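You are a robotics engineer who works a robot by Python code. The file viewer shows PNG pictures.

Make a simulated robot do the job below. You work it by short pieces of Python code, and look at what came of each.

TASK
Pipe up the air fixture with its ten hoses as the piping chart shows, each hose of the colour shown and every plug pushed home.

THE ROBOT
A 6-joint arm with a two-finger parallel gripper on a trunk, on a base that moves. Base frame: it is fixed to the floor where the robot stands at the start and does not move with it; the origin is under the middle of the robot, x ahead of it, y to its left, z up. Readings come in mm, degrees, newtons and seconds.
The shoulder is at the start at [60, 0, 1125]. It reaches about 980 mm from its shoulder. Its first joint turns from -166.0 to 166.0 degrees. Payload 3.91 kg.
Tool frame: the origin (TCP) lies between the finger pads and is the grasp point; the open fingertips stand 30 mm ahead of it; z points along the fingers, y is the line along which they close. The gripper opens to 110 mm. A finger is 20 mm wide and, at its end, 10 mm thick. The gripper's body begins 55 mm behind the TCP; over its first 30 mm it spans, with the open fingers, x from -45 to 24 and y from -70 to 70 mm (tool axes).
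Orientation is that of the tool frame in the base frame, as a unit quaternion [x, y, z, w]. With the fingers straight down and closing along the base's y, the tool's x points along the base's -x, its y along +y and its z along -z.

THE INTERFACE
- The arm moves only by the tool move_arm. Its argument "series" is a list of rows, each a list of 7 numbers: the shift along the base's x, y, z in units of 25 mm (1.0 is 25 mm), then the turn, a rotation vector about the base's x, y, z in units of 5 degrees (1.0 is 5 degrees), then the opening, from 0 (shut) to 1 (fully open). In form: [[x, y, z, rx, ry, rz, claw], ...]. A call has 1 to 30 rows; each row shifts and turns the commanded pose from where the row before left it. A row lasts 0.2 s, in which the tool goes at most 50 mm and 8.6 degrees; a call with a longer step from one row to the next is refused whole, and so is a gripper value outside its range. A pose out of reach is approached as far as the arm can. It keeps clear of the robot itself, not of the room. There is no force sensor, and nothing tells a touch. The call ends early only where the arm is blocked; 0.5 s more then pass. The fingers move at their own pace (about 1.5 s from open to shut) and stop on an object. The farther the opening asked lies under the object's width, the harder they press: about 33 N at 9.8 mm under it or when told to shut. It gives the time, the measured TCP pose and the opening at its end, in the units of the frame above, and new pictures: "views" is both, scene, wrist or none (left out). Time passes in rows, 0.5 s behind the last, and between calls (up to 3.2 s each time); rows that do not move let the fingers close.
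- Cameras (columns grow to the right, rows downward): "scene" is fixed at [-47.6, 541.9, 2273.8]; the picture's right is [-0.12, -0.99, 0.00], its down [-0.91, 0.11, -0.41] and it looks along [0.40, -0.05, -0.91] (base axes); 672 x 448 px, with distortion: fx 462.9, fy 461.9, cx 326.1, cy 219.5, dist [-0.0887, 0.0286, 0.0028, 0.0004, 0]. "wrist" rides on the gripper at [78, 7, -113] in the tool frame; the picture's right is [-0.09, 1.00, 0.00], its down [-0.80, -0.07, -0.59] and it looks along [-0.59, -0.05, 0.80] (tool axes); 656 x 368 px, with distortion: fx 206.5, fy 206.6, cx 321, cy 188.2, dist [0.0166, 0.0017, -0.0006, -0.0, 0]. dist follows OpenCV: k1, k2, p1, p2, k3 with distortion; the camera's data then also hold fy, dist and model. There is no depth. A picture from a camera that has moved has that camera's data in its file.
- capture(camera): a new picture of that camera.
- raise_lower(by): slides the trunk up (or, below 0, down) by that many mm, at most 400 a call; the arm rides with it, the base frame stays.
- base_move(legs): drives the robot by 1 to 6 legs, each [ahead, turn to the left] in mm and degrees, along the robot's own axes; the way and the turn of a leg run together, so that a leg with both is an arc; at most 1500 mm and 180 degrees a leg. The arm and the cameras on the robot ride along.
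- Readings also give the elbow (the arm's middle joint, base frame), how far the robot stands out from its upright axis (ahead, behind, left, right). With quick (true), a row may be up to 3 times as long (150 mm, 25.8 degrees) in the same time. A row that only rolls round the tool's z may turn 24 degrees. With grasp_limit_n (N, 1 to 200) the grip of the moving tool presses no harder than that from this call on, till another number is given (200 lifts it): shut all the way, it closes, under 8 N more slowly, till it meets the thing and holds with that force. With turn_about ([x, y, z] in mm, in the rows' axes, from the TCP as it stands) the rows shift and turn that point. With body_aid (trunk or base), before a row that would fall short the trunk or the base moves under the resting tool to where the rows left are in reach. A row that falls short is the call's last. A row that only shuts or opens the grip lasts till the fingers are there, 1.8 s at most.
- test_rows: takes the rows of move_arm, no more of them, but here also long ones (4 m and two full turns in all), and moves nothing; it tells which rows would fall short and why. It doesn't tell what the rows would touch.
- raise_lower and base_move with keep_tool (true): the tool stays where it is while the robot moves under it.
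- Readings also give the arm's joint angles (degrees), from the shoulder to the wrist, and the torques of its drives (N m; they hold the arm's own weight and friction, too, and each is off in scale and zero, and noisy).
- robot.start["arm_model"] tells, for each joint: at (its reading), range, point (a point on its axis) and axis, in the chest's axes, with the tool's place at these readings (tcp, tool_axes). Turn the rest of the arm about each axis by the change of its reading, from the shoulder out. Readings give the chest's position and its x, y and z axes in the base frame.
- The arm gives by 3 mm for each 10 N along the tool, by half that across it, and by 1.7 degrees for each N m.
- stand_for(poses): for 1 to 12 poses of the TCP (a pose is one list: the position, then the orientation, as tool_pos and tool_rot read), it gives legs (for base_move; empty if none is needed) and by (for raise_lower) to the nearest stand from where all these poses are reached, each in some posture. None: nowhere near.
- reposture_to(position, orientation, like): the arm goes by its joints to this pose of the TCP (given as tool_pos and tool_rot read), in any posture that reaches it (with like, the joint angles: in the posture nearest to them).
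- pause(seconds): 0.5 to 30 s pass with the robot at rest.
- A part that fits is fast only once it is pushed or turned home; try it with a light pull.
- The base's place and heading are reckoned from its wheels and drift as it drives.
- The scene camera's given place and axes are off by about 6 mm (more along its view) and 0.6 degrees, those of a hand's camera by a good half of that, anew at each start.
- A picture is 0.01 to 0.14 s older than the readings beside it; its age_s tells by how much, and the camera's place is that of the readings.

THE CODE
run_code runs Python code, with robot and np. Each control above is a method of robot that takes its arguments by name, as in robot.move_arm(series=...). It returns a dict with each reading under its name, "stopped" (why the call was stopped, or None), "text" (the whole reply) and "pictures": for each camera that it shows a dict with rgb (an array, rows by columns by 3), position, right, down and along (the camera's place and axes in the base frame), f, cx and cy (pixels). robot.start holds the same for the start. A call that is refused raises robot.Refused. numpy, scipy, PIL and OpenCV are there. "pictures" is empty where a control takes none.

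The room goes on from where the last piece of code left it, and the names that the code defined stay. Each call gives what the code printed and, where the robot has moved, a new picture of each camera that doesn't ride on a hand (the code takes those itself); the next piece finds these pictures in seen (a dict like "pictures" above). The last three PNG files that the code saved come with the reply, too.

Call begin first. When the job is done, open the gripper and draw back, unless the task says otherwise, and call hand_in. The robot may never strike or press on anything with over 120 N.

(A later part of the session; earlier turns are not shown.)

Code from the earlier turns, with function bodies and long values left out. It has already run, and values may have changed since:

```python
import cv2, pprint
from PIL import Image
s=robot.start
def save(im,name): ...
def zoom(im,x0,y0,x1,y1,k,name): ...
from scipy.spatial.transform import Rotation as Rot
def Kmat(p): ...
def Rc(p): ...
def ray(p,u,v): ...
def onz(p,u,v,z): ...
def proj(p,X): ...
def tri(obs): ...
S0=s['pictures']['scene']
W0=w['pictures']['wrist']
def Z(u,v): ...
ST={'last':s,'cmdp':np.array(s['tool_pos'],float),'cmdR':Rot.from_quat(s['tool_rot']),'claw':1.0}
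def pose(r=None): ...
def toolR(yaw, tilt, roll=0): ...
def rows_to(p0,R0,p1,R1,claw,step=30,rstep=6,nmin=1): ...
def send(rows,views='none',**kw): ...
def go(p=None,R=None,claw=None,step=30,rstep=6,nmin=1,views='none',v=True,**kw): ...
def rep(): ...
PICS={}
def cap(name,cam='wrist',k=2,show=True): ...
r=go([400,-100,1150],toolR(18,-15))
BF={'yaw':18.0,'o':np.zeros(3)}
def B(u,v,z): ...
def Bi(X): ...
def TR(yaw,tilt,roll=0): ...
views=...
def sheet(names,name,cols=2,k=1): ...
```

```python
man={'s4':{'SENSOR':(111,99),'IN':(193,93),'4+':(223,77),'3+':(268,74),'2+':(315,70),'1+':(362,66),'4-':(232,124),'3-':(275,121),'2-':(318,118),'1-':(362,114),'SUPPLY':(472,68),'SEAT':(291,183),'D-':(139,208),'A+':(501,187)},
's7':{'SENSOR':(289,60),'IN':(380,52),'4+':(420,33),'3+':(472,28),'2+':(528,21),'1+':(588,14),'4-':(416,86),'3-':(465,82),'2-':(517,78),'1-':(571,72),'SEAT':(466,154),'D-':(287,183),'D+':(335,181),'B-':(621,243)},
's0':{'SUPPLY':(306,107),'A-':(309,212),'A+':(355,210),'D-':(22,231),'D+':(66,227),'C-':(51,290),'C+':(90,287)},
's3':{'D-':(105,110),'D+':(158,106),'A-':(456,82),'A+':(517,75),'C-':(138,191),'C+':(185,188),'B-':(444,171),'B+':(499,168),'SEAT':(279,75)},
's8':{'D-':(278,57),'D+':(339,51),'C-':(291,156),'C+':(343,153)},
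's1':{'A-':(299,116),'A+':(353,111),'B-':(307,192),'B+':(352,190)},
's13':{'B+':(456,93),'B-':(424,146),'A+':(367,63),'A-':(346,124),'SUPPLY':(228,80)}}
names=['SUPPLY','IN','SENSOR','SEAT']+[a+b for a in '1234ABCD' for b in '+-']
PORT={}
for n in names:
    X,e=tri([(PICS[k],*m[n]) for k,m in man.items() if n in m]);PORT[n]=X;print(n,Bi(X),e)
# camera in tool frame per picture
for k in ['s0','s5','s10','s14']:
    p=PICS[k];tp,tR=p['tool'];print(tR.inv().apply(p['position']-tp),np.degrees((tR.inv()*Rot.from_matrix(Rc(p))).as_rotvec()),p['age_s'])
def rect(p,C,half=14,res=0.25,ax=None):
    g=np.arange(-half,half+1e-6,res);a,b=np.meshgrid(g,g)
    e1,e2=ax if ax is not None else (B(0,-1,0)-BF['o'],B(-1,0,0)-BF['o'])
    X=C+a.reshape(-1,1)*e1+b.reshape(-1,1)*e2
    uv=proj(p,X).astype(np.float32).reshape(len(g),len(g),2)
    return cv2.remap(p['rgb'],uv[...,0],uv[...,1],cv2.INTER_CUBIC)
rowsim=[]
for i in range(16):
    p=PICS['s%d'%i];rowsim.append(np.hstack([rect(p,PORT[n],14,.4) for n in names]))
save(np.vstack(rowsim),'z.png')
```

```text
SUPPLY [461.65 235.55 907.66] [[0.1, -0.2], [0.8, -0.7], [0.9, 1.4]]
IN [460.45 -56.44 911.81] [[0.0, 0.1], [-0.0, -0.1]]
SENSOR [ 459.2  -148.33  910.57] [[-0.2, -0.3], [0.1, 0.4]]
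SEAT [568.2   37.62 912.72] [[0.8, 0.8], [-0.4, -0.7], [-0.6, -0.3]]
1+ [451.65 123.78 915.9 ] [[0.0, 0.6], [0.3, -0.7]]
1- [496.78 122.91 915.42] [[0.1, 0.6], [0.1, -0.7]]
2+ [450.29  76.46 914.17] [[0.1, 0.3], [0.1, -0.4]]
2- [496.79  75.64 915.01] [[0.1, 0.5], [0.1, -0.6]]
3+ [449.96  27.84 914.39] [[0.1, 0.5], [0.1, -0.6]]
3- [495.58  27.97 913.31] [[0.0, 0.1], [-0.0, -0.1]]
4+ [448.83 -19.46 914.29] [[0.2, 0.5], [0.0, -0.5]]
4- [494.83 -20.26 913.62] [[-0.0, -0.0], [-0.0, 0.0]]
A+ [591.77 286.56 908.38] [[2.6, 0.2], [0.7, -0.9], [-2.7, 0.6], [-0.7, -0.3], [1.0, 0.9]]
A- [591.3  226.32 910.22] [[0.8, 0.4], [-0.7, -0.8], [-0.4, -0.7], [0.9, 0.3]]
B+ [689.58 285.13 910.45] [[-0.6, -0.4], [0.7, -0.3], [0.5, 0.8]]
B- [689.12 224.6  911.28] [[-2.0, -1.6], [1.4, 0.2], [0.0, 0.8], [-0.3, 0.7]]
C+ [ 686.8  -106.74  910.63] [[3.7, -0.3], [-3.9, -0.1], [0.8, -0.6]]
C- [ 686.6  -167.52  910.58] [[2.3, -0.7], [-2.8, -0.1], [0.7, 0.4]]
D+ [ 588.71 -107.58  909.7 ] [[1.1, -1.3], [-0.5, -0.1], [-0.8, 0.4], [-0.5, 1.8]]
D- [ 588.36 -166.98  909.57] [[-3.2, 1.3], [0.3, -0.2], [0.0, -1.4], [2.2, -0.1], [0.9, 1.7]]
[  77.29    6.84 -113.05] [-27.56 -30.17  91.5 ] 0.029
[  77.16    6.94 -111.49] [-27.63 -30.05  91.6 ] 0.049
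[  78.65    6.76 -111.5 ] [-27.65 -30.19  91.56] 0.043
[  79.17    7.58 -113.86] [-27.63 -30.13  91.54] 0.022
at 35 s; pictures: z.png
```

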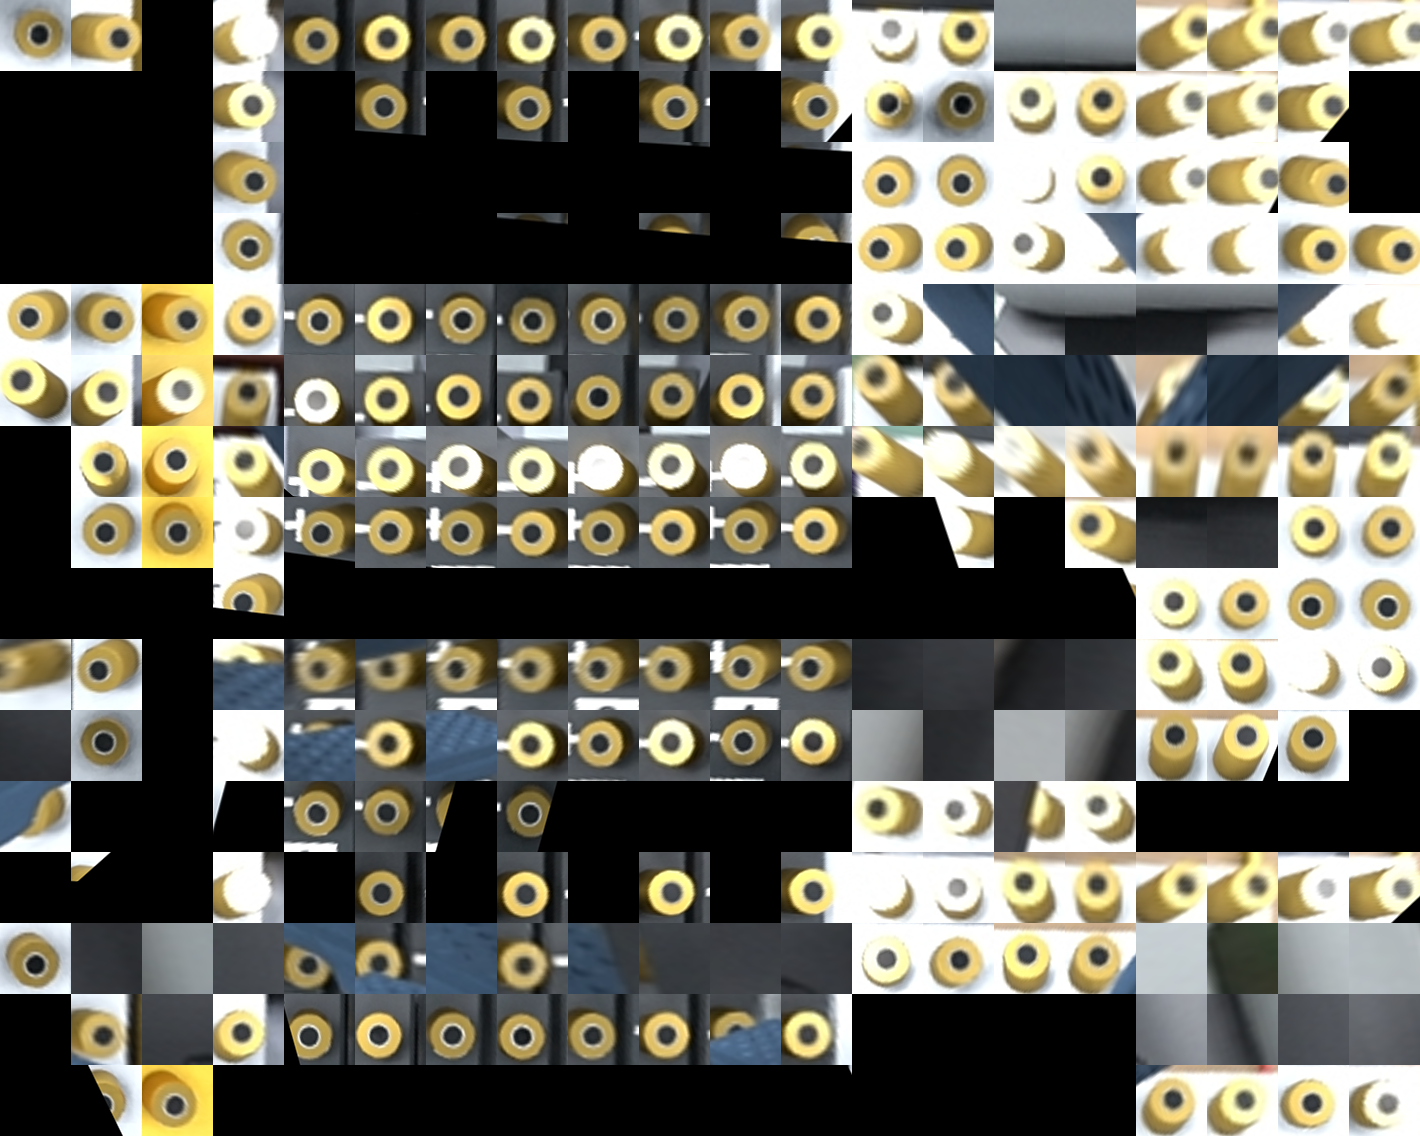

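```python
from scipy.optimize import least_squares
from scipy import ndimage as ndi
def mk_t(res,r0=3.4,r1=6.3):
    g=np.arange(-r1,r1+1e-6,res);g=g-g.mean();a,b=np.meshgrid(g,g);r=np.hypot(a,b)
    t=ndi.gaussian_filter((r>r0).astype(np.float32),0.5/res);return t,(r<=r1).astype(np.float32)
def find_port(p,C,half=14,res=0.2):
    uv=proj(p,C)[0]
    if (C-p['position'])@p['along']<20 or not(8<uv[0]<648 and 8<uv[1]<360): return None
    im=rect(p,C,half,res)[...,0].astype(np.float32)
    t,m=mk_t(res)
    if t.shape[0]%2==0: t,m=mk_t(res,r1=6.2)
    c=cv2.matchTemplate(im,t,cv2.TM_CCOEFF_NORMED,mask=m);c[~np.isfinite(c)]=0
    i,j=np.unravel_index(np.argmax(c),c.shape)
    if i in(0,c.shape[0]-1) or j in(0,c.shape[1]-1): return None
    di=0.5*(c[i-1,j]-c[i+1,j])/(c[i-1,j]-2*c[i,j]+c[i+1,j]);dj=0.5*(c[i,j-1]-c[i,j+1])/(c[i,j-1]-2*c[i,j]+c[i,j+1])
    a=(j+dj+(t.shape[1]-1)/2)*res-half;b=(i+di+(t.shape[0]-1)/2)*res-half
    X=C+a*(B(0,-1,0)-BF['o'])+b*(B(-1,0,0)-BF['o'])
    ci,cj=int(i+t.shape[0]//2),int(j+t.shape[1]//2)
    contrast=np.percentile(im[i:i+t.shape[0],j:j+t.shape[1]][m>0],75)-im[ci,cj]
    return proj(p,X)[0],c[i,j],contrast,X
def collect(keys,P):
    obs=[]
    for k in keys:
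        for n in names:
            f=find_port(PICS[k],P[n])
            if f and f[1]>0.85 and f[2]>60: obs.append((k,n,f[0]))
    return obs
keys=['s%d'%i for i in range(16)]+['a2','a3']
P0={n:np.array([*PORT[n][:2],915]) for n in names}
obs=collect(keys,P0);print(len(obs))
def adj(p,dx):
    q=dict(p);R=Rc(p)@Rot.from_rotvec(dx[3:6]).as_matrix();q['position']=np.array(p['position'])+Rc(p)@dx[:3];q['right'],q['down'],q['along']=R.T;return q
def BA(obs,keys,P0,sp=0.6,sr=0.1,base=lambda k:PICS[k]):
    nk=len(keys);idx={k:[(names.index(n),uv) for kk,n,uv in obs if kk==k] for k in keys}
    def f(x):
        P=x[6:66].reshape(20,3);D=x[66:].reshape(nk,6);out=[]
        for i,k in enumerate(keys):
            if not idx[k]: continue
            q=adj(adj(base(k),x[:6]),D[i]);out.append((proj(q,P[[a for a,_ in idx[k]]])-np.array([b for _,b in idx[k]])).ravel()/0.2)
        out+= [(D[:,:3]/sp).ravel(),(D[:,3:]/np.radians(sr)).ravel(),x[:3]/3,x[3:6]/np.radians(.4)]
        return np.concatenate(out)
    x0=np.concatenate([np.zeros(6),np.array([P0[n] for n in names]).ravel(),np.zeros(6*nk)])
    so=least_squares(f,x0,loss='soft_l1',x_scale='jac');x=so.x
    print('cost',so.cost,'rms px',np.sqrt(np.mean((so.fun[:2*len(obs)]*.2)**2)),'mount',x[:3],np.degrees(x[3:6]))
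    return x[:6],{n:x[6+3*i:9+3*i] for i,n in enumerate(names)},x[66:].reshape(nk,6)
MNT,PORT,D=BA(obs,keys,P0)
for n in names: print(n,Bi(PORT[n]),sum(o[1]==n for o in obs))
for i,k in enumerate(keys):
    p=PICS[k];tp,tR=p['tool']
    print(k,Rc(p)@D[i,:3],np.degrees(Rc(p)@D[i,3:]),'tool-based minus cam',tp+tR.apply([78,7,-112.6])-p['position'])
```

```text
184
cost 29.919943270327387 rms px 0.05694782361613151 mount [ 1.33 -0.02  1.9 ] [ 0.01  0.16 -0.09]
SUPPLY [463.37 236.88 913.01] 7
IN [461.36 -54.42 912.7 ] 9
SENSOR [ 460.76 -145.57  912.53] 7
SEAT [569.05  39.93 912.99] 10
1+ [450.65 126.78 912.92] 11
1- [496.64 126.52 912.82] 11
2+ [450.26  78.82 912.85] 9
2- [496.32  78.46 912.81] 14
3+ [449.92  30.72 912.64] 8
3- [495.94  30.4  912.76] 11
4+ [449.63 -17.3  912.61] 7
4- [495.62 -17.66 912.71] 11
A+ [591.9  287.03 913.11] 10
A- [591.49 226.99 913.13] 8
B+ [689.97 286.44 913.45] 4
B- [689.61 226.3  913.18] 7
C+ [ 687.19 -106.2   912.95] 9
C- [ 686.79 -166.19  912.88] 10
D+ [ 589.12 -105.47  912.75] 11
D- [ 588.66 -165.6   912.65] 10
s0 [-0.03  0.31 -0.13] [0.07 0.02 0.06] tool-based minus cam [-0.83 -0.1  -0.18]
s1 [-0.7  -0.19 -0.11] [-0.02  0.06  0.01] tool-based minus cam [-2.18 -2.27 -0.66]
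s2 [ 0.51 -0.01 -1.06] [ 0.04 -0.04 -0.08] tool-based minus cam [-1.23  0.05 -2.5 ]
s3 [-0.45  0.09 -0.34] [0.06 0.06 0.  ] tool-based minus cam [-1.03 -0.55 -1.7 ]
s4 [-0.56  1.17  0.38] [-0.01  0.04  0.05] tool-based minus cam [-1.19  0.31 -0.57]
s5 [-0.03 -0.13  0.22] [-0.01 -0.13  0.04] tool-based minus cam [-1.13 -0.3   0.76]
s6 [ 0.64 -0.05 -0.33] [ 0.01 -0.09 -0.02] tool-based minus cam [-0.04  0.22  0.26]
s7 [-0.07  0.45 -0.59] [ 0.01  0.11 -0.05] tool-based minus cam [-0.65  0.67 -1.2 ]
s8 [-0.07  0.03 -0.2 ] [0.   0.01 0.02] tool-based minus cam [-0.87  0.18 -0.57]
s9 [-0.34 -0.86 -0.4 ] [-0.07  0.03  0.01] tool-based minus cam [-1.13 -1.56  0.48]
s10 [ 0.3  -0.24  0.41] [-0.   -0.08 -0.1 ] tool-based minus cam [-0.22  0.66  1.1 ]
s11 [-0.05  0.53 -0.07] [0.03 0.   0.05] tool-based minus cam [-0.82  0.89 -1.2 ]
s12 [ 0.96 -0.56 -0.11] [-0.03 -0.05 -0.08] tool-based minus cam [ 1.2  -0.55 -0.59]
s13 [-0.19  0.03 -0.11] [0.05 0.02 0.  ] tool-based minus cam [-1.48 -0.13 -0.06]
s14 [ 0.35 -0.17  0.34] [-0.   -0.05  0.05] tool-based minus cam [ 0.27 -1.27 -1.27]
s15 [-0.2   0.19  0.33] [ 0.01 -0.01 -0.1 ] tool-based minus cam [-0.24  0.44 -0.  ]
a2 [ 0.19 -0.13  0.43] [-0.02 -0.05 -0.01] tool-based minus cam [-0.29 -2.18  0.56]
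a3 [-0.22 -0.2   0.45] [-0.09 -0.02  0.04] tool-based minus cam [-1.8  -0.96 -0.55]
at 35 s; pictures: none, as the robot has not moved
```

```python
BF['yaw']=17.59
for n in names: print(n,Bi(PORT[n]))
def cam(p): return adj(p,MNT)
go(B(480,-260,1000),TR(0,0))
go(B(440,-270,920),TR(0,-10));cap('b1')
go(B(430,-260,910),TR(0,30));cap('b2')
go(B(450,-280,960),TR(0,0))
go(B(440,-290,915),TR(70,15));cap('b3')
```

```text
SUPPLY [461.66 240.19 913.01]
IN [461.73 -51.11 912.7 ]
SENSOR [ 461.79 -142.27  912.53]
SEAT [568.75  44.   912.99]
1+ [449.74 130.01 912.92]
1- [495.73 130.07 912.82]
2+ [449.69  82.04 912.85]
2- [495.74  82.01 912.81]
3+ [449.69  33.94 912.64]
3- [495.71  33.95 912.76]
4+ [449.74 -14.08 912.61]
4- [495.74 -14.11 912.71]
A+ [589.83 291.25 913.11]
A- [589.85 231.22 913.13]
B+ [687.9  291.37 913.45]
B- [687.98 231.23 913.18]
C+ [ 687.93 -101.28  912.95]
C- [ 687.96 -161.27  912.88]
D+ [ 589.86 -101.26  912.75]
D- [ 589.83 -161.38  912.65]
t 38.0 p [ 538.  -101.3  998. ] err [ 1.87  1.49 -2.  ] rerr [ 0.02 -0.11  0.13] w 110.1 q [12.0, 27.7, 0.0, 112.0, 0.3, 40.2, -30.0] chest [0.7, 0.7, 1124.9]
t 39.2 p [ 501.2 -121.8  918.8] err [ 0.18  2.61 -1.2 ] rerr [-0.04 -0.13  0.21] w 110.1 q [13.2, 36.9, 0.0, 113.1, -8.1, 38.8, -24.2] chest [0.8, 0.6, 1125.0]
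t 41.1 p [ 488.8 -115.6  908.4] err [ 0.33  2.3  -1.6 ] rerr [-0.   -0.27 -0.09] w 110.1 q [24.0, 32.9, 0.0, 135.4, 120.2, 22.6, -159.6] chest [0.8, 0.6, 1125.0]
t 42.8 p [ 515.8 -130.   958.7] err [ 2.22  0.92 -1.3 ] rerr [-0.11 -0.02  0.02] w 110.1 q [15.9, 30.5, 0.0, 115.9, -0.2, 33.6, -33.4] chest [0.7, 0.5, 1124.9]
t 45.7 p [ 506.6 -141.7  911.9] err [-0.47  1.77 -3.1 ] rerr [ 0.11 -0.19  0.1 ] w 110.1 q [23.6, 37.9, 0.0, 113.5, 24.0, 36.5, -131.8] chest [0.5, 0.5, 1125.0]
at 46 s; pictures: scene, b1.png, b2.png, b3.png
```

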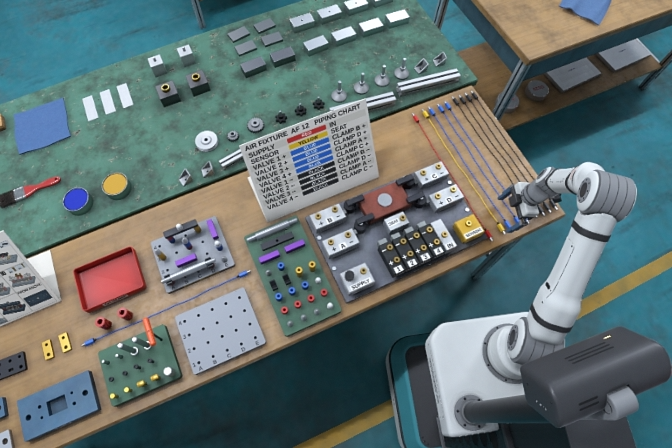

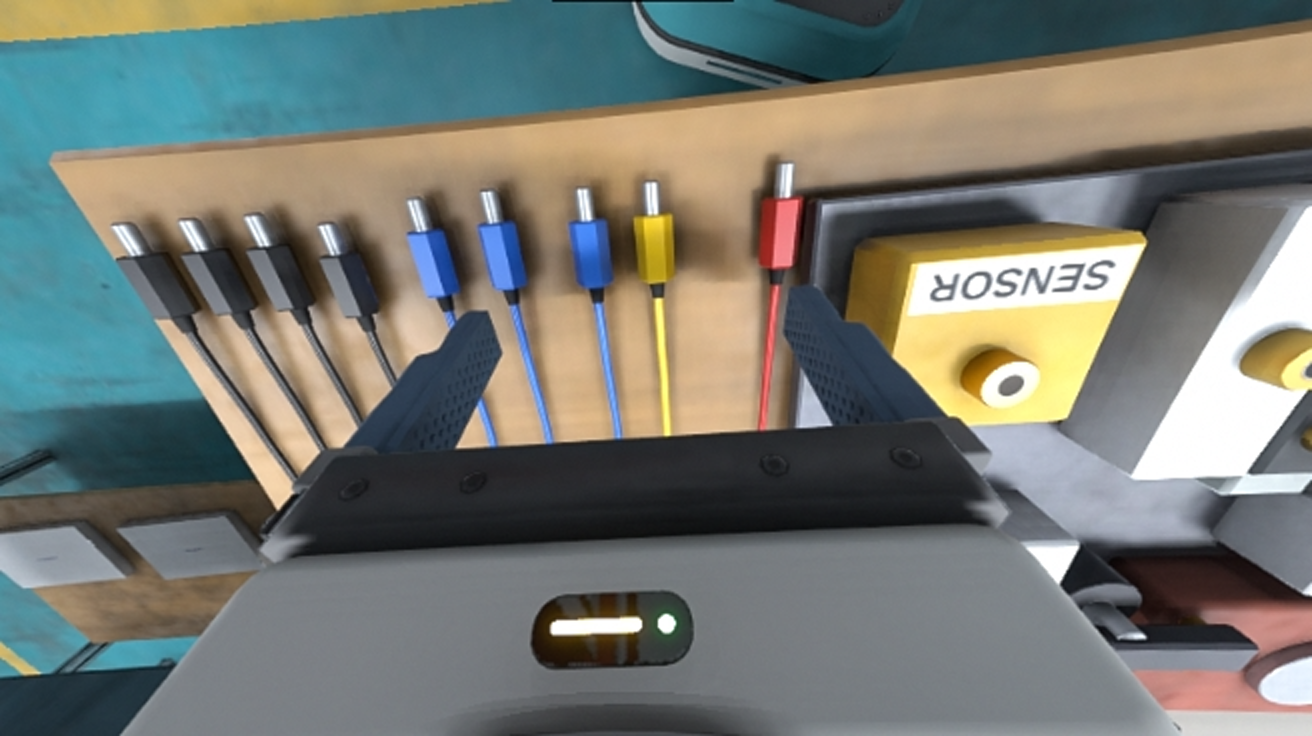

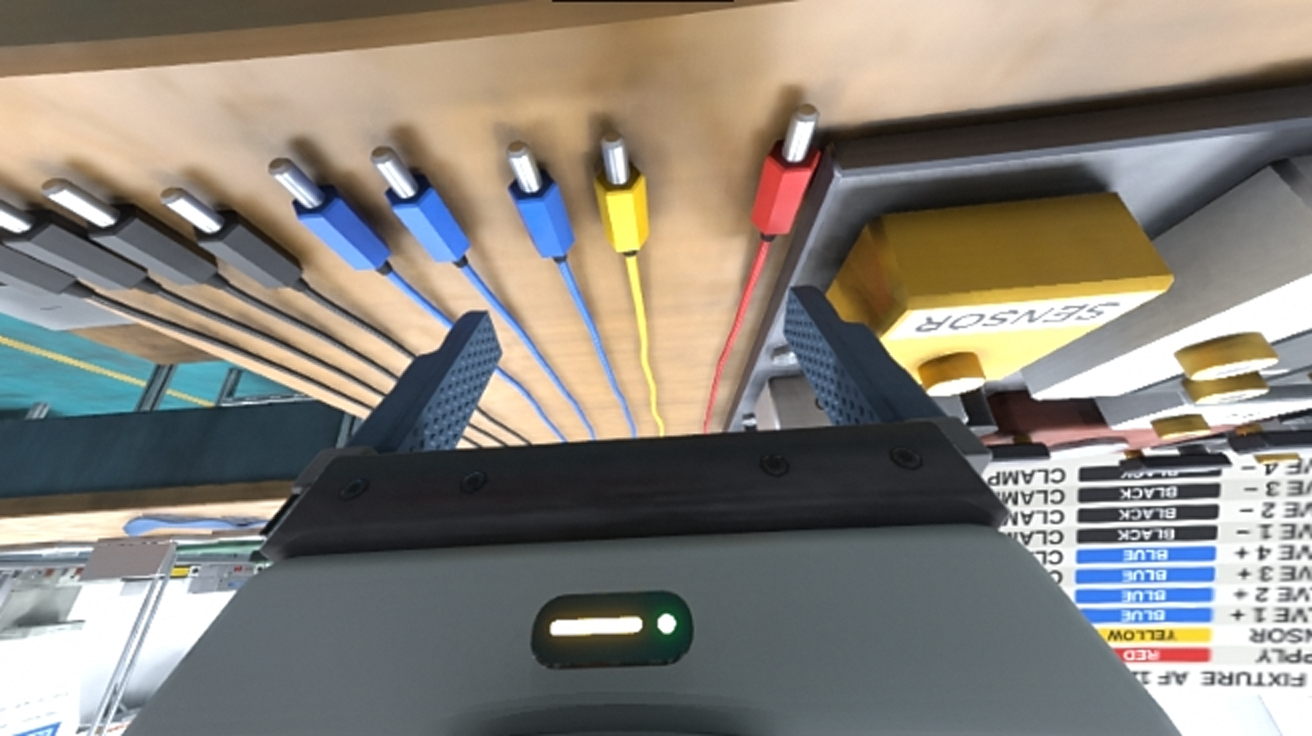

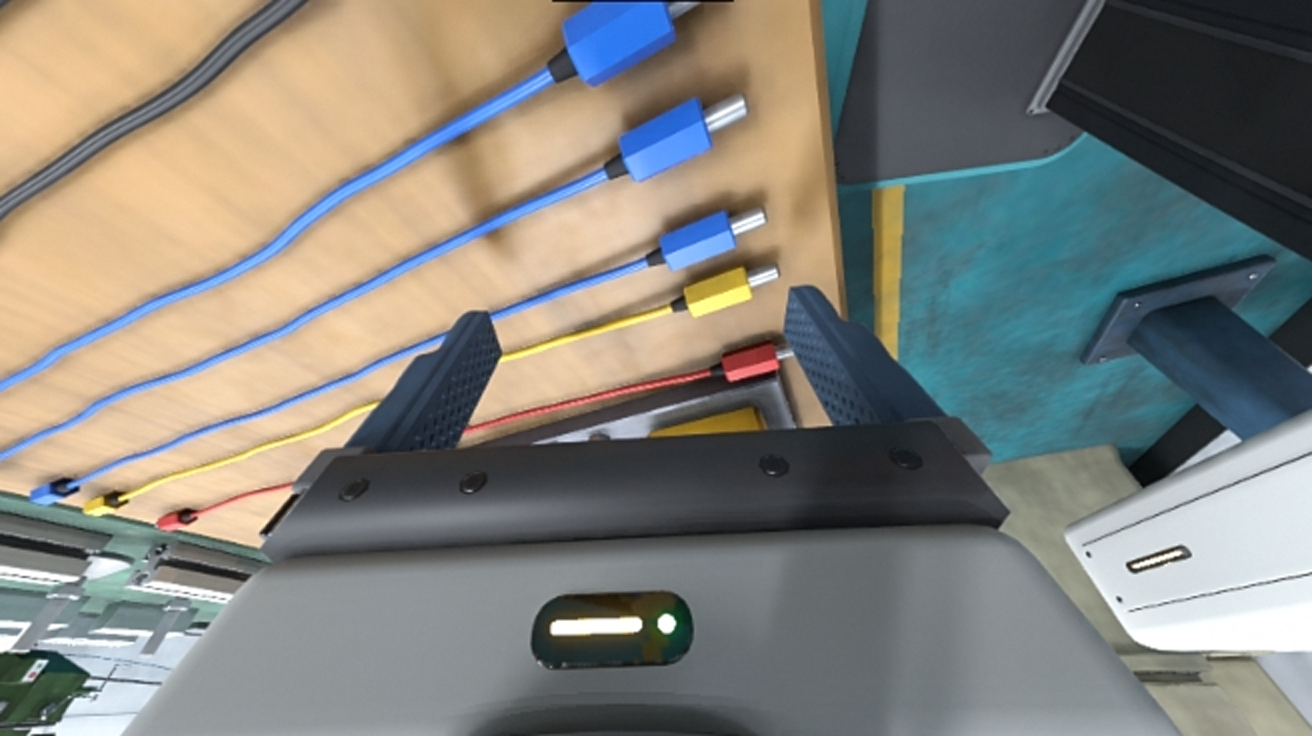

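```python
from PIL import ImageDraw
def zg(k,x0,y0,x1,y1,sc=8,grid=10,pts=None,lines=None):
    im=PICS[k]['rgb'] if isinstance(k,str) else k['rgb']
    I=Image.fromarray(cv2.resize(im[y0:y1,x0:x1],None,fx=sc,fy=sc,interpolation=cv2.INTER_CUBIC));d=ImageDraw.Draw(I)
    T=lambda u,v:((u-x0+.5)*sc-.5,(v-y0+.5)*sc-.5)
    if grid:
        for x in range((x0//grid+1)*grid,x1,grid):
            d.line([T(x,y0),(T(x,y0)[0],14)],fill=(255,0,255));d.text((T(x,0)[0]+2,14),str(x),fill=(255,0,255))
            for y in range((y0//grid+1)*grid,y1,grid): a,b=T(x,y);d.ellipse([a-1,b-1,a+1,b+1],fill=(255,0,255))
        for y in range((y0//grid+1)*grid,y1,grid): d.text((2,T(0,y)[1]-5),str(y),fill=(255,0,255))
    for u,v in (pts if pts is not None else []): a,b=T(u,v);d.ellipse([a-2,b-2,a+2,b+2],fill=(0,255,0))
    for L in (lines or []): d.line([T(*q) for q in L],fill=(0,255,0))
    return np.array(I)
save(zg('b1',270,75,420,160,9),'z1.png');save(zg('b2',240,40,420,140,8),'z2.png');save(zg('b3',270,0,410,170,7),'z3.png')
```

```text
at 46 s; pictures: z1.png, z2.png, z3.png
```

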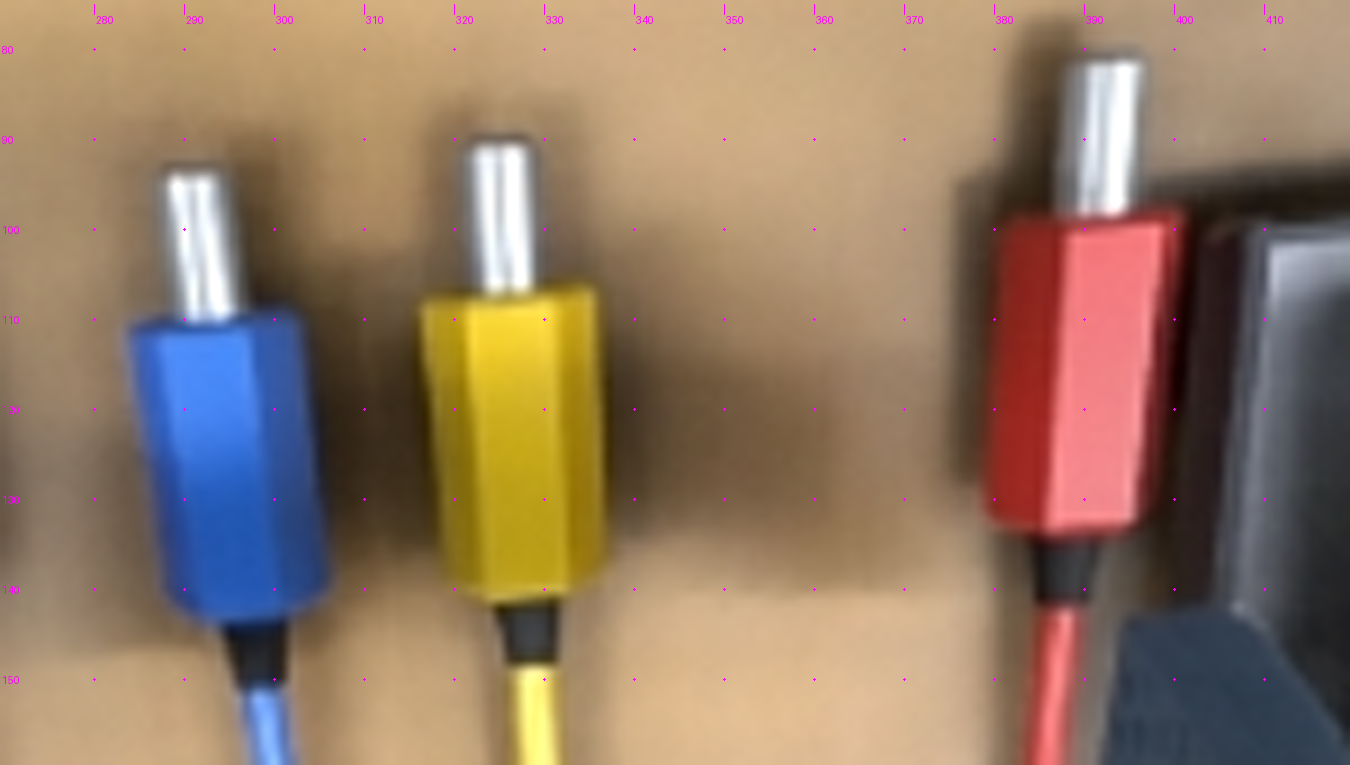

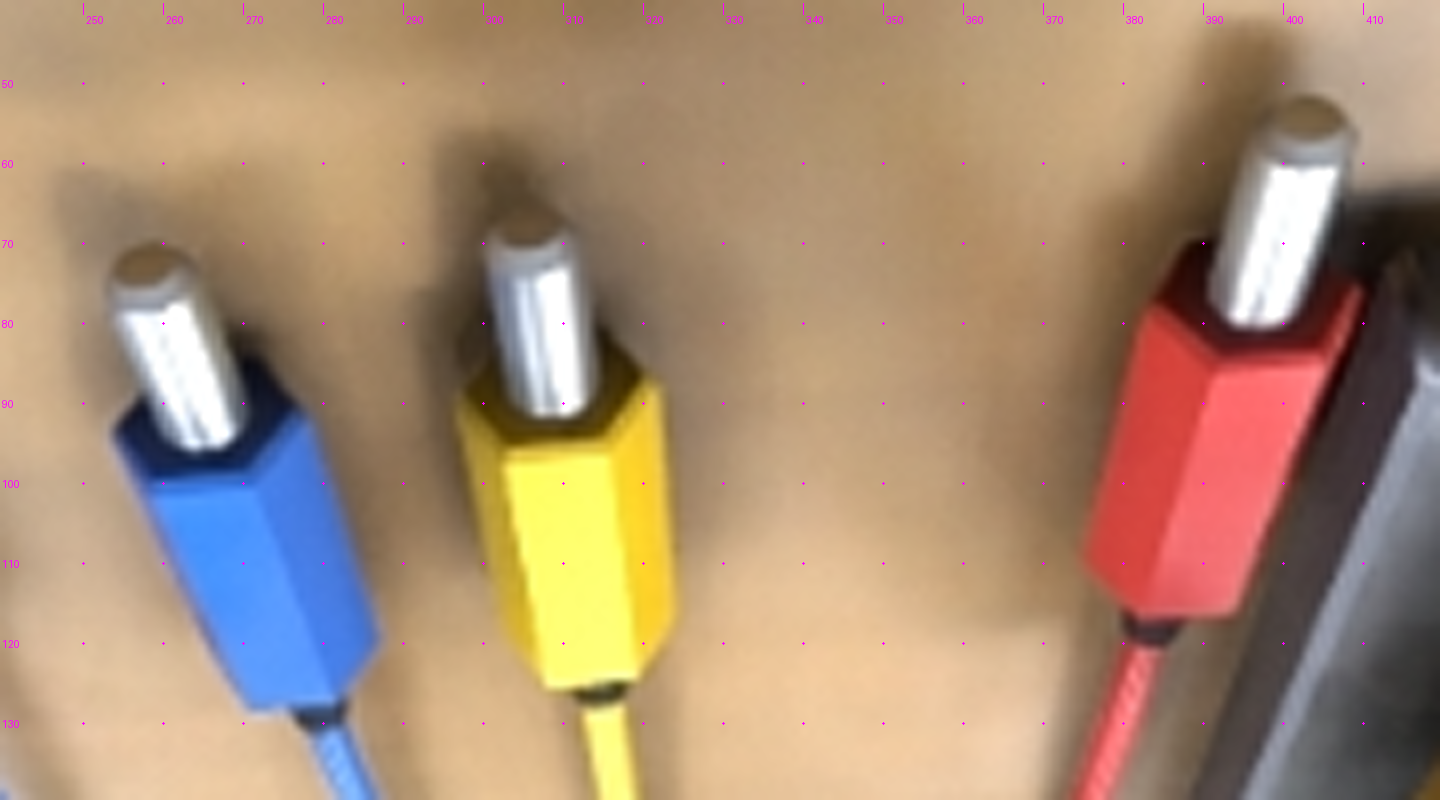

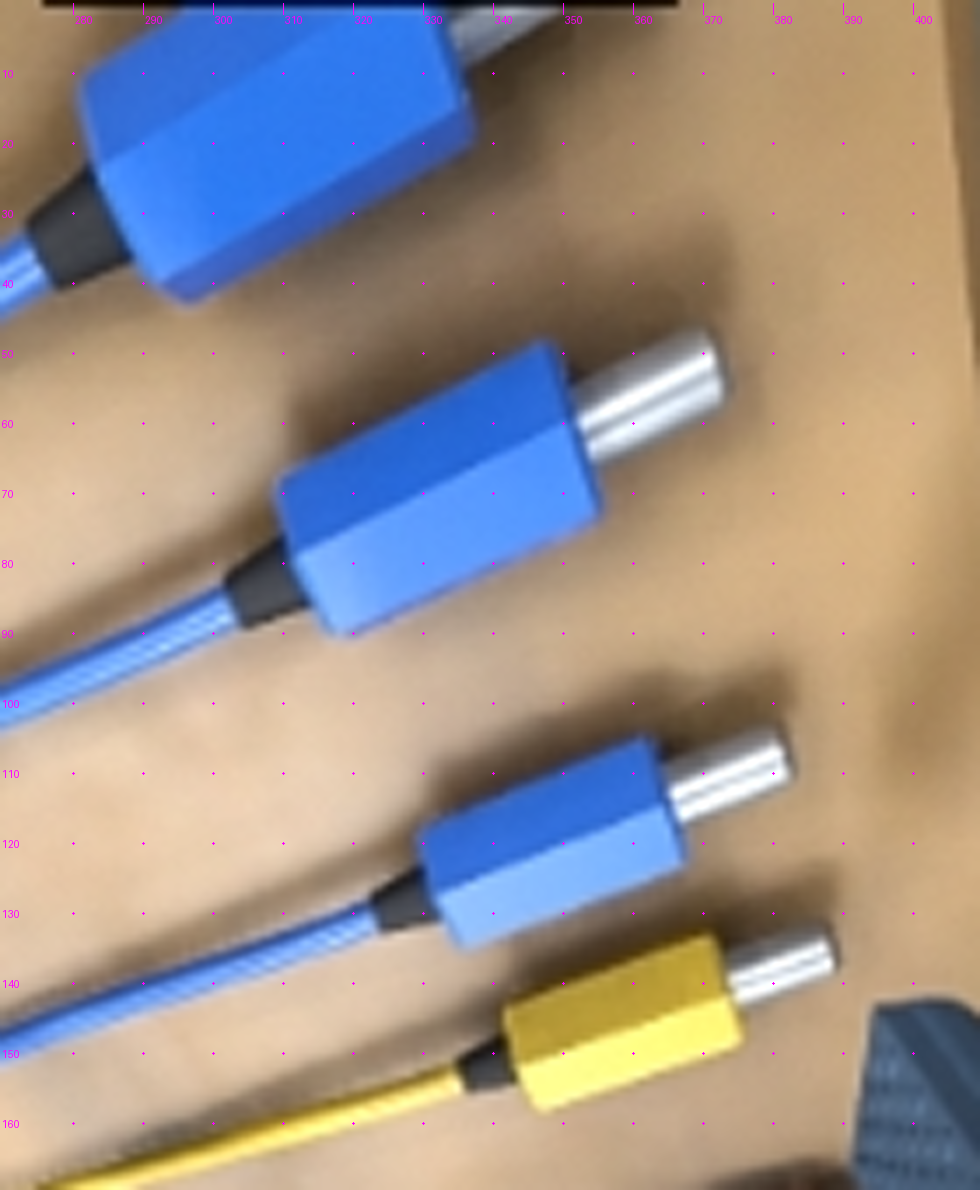

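```python
b1,b2,b3=[cam(PICS[k]) for k in('b1','b2','b3')]
def t_(n,o):
    X,e=tri(o);print(n,Bi(X),e);return X
t_('top front R',[(b1,321.3,107.8),(b2,302.3,96.0),(b3,373.3,140.5)])
t_('top front L',[(b1,331.0,107.1),(b2,315.8,95.6),(b3,375.6,148.3)])
t_('top back R',[(b1,323.4,141.3),(b2,308,125.7),(b3,343.7,151)])
t_('top back L',[(b1,332.6,140.8),(b2,319,125.2),(b3,346.7,158.3)])
t_('side front R',[(b1,316.2,108),(b2,296.5,89.3),(b3,371.2,132.4)])
t_('side front L',[(b1,335.8,106.3),(b2,322.2,87.5)])
t_('tip',[(b1,325,89.5),(b2,305.6,67.5),(b3,388.8,135.5)])
t_('boot end',[(b1,328.6,148.2),(b3,335.4,153.6)])
t_('plate corner top',[(b1,409.5,99.8),(b2,417,73)])
t_('sensor top corner',[(b1,571.5,115),(b2,586,138)])
t_('bench corner',[(b1,25,81),(cam(PICS['a2']),11.5,101.5),(cam(PICS['a1']),187,149)])
go(B(450,-280,1000),TR(0,0))
go(claw=0.15);cap('g1');go(claw=0.0);cap('g0');go(claw=0.35);cap('g2')
```

```text
top front R [ 402.35 -264.06  863.11] [[0.4, 1.1], [-1.1, -1.1], [0.6, 0.4]]
top front L [ 402.36 -255.94  864.01] [[0.8, 1.1], [-1.4, -0.8], [0.7, 0.2]]
top back R [ 428.81 -264.26  863.55] [[0.5, 0.4], [-1.2, -0.9], [0.1, 0.7]]
top back L [ 428.8  -256.15  864.37] [[0.7, 0.4], [-1.1, -0.5], [0.2, 0.2]]
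side front R [ 402.42 -268.04  857.07] [[0.8, 0.7], [-1.6, -0.9], [0.2, 0.5]]
side front L [ 401.72 -251.68  859.2 ] [[0.9, -0.0], [-1.2, -0.0]]
tip [ 389.16 -259.76  857.61] [[0.8, 0.6], [-0.7, 0.3], [0.7, -0.5]]
boot end [ 437.09 -260.54  857.76] [[0.1, 0.7], [0.6, -0.4]]
plate corner top [ 402.31 -192.2   854.4 ] [[-0.9, 0.2], [1.2, -0.0]]
sensor top corner [ 415.82 -109.43  901.25] [[0.3, -0.1], [-0.3, -0.1]]
bench corner [ 366.6  -498.75  850.53] [[2.9, 0.7], [-1.3, 0.2], [0.0, -0.3]]
t 48.5 p [ 514.6 -130.2  999. ] err [ 1.02  0.72 -1.  ] rerr [-0.08 -0.24  0.13] w 110.1 q [16.0, 26.1, 0.0, 114.9, -0.1, 38.9, -33.6] chest [0.8, 0.3, 1124.9]
t 50.0 p [ 514.4 -130.1  998.8] err [ 0.82  0.82 -1.2 ] rerr [-0.1  -0.13  0.13] w 16.7 q [16.0, 26.1, 0.0, 114.9, -0.1, 38.9, -33.6] chest [0.8, 0.5, 1124.9]
t 50.8 p [ 514.5 -130.1  998.6] err [ 0.92  0.82 -1.4 ] rerr [-0.1  -0.13  0.13] w 0.0 q [16.0, 26.1, 0.0, 114.9, -0.1, 38.9, -33.6] chest [0.8, 0.5, 1124.9]
t 52.2 p [ 513.8 -129.6  998.1] err [ 0.22  1.32 -1.9 ] rerr [-0.1  -0.13  0.13] w 37.7 q [16.0, 26.2, 0.0, 114.9, -0.1, 38.9, -33.6] chest [0.8, 0.5, 1124.9]
at 52 s; pictures: scene, g1.png, g0.png, g2.png
```

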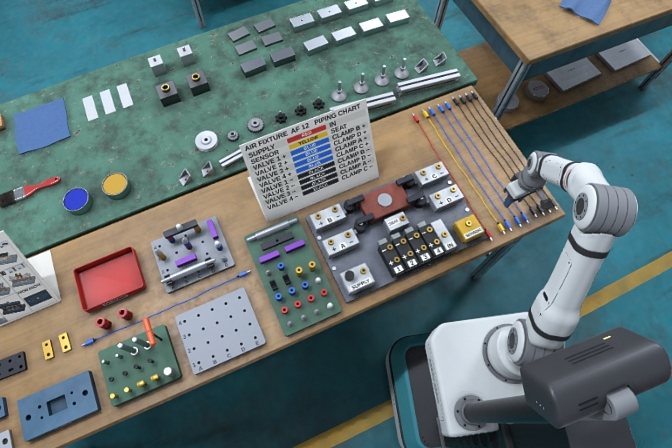

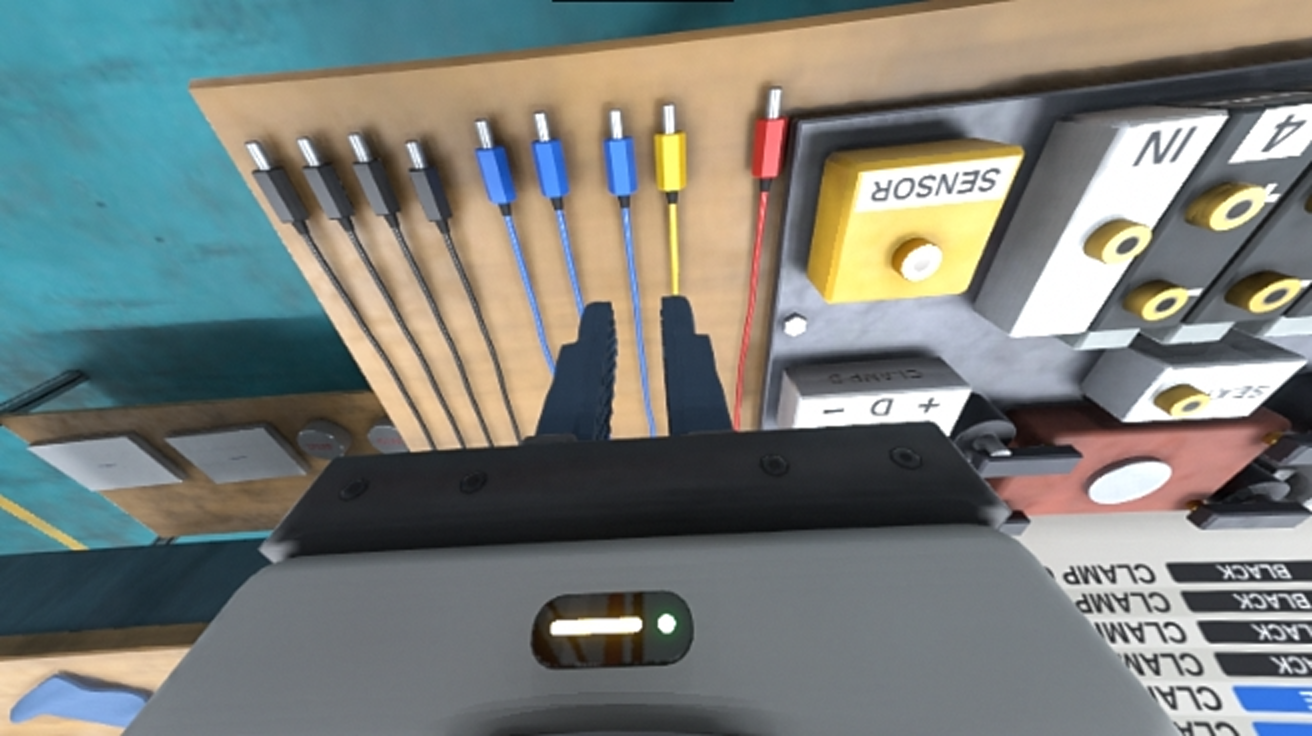

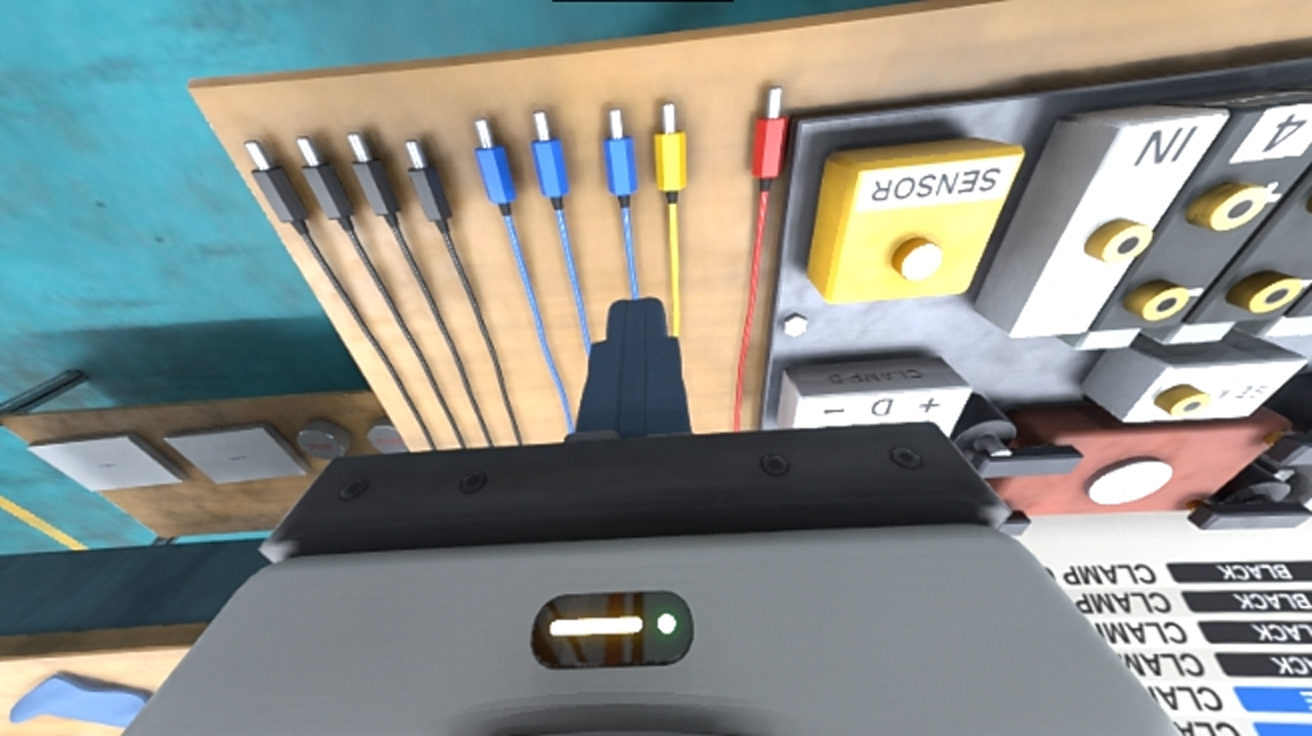

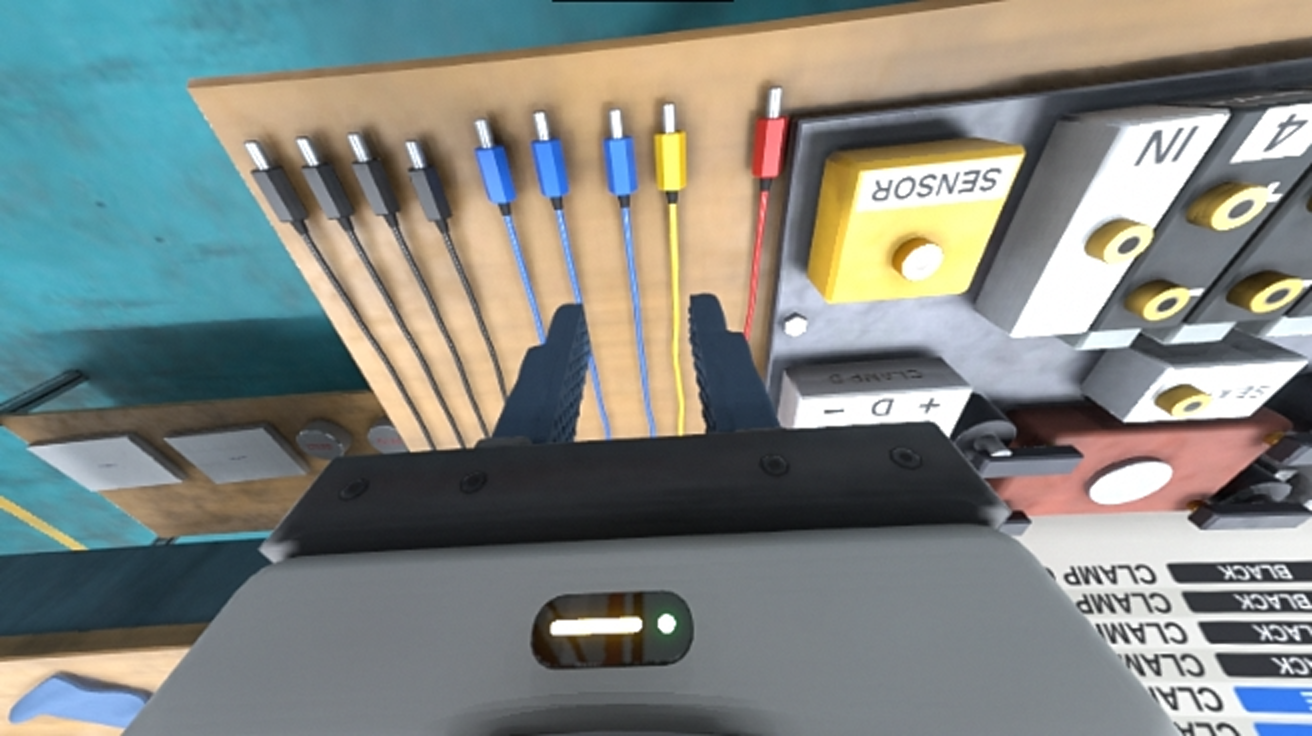

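```python
# camera in the tool frame (mean over pictures)
ps=[];rs=[]
for k,p in PICS.items():
    tp,tR=p['tool'];q=cam(p);ps.append(tR.inv().apply(q['position']-tp));rs.append((tR.inv()*Rot.from_matrix(Rc(q))).as_quat())
CT_p=np.mean(ps,0);CT_R=Rot.from_quat(rs).mean();print(CT_p,np.std(ps,0),CT_R.as_matrix().T)
def intool(p):
    q=dict(p);q['position']=CT_p;q['right'],q['down'],q['along']=CT_R.as_matrix().T;return q
def fl(w):
    L=[]
    for sg in(-1,1):
        L.append([(10,sg*w/2,-30),(10,sg*w/2,30),(-10,sg*w/2,30),(-10,sg*w/2,-30)]);L.append([(10,sg*w/2,30),(10,sg*(w/2+10),30),(10,sg*(w/2+10),0)])
    return L
T=intool(PICS['g2'])
save(zg('g2',240,130,400,230,8,lines=[proj(T,l) for l in fl(37.7)]),'z1.png')
save(np.hstack([zg('b3',170,130,270,240,7,lines=[proj(T,l) for l in fl(110)]),zg('b1',380,130,480,240,7,lines=[proj(T,l) for l in fl(110)])]),'z2.png')
AM=s['arm_model']
def fk(q,chest=None,allj=False):
    chest=np.array(ST['last']['chest position']) if chest is None else chest
    Rm=np.eye(3);t=np.zeros(3);pts=[]
    for i in range(7):
        a=np.array(AM['axis'][i],float);pt=np.array(AM['point'][i],float)
        pts.append(Rm@pt+t)
        if np.linalg.norm(a)<.5: continue
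        Ri=Rot.from_rotvec(a/np.linalg.norm(a)*np.radians(q[i]-AM['at'][i])).as_matrix()
        t=t+Rm@(pt-Ri@pt);Rm=Rm@Ri
    CA=np.array(ST['last']['chest axes']).T
    p=CA@(Rm@np.array(AM['tcp'])+t)+chest;R=Rot.from_matrix(CA@Rm@np.array(AM['tool_axes']).T)
    return (p,R,[CA@x+chest for x in pts]) if allj else (p,R)
p,R=fk(ST['last']['joint angles']);print(p,pose()[0],np.degrees((R*pose()[1].inv()).as_rotvec()))
im=PICS['a1']; zoom(seen['scene']['rgb'],380,130,672,448,4,'z3.png')
```

```text
[  76.39    8.07 -111.52] [0.9  1.03 0.92] [[-0.09  1.   -0.  ]
 [-0.8  -0.07 -0.59]
 [-0.59 -0.05  0.8 ]]
[ 514.63 -129.83  997.95] [ 513.8 -129.6  998.1] [ 0.03  0.16 -0.04]
at 52 s; pictures: z1.png, z2.png, z3.png
```

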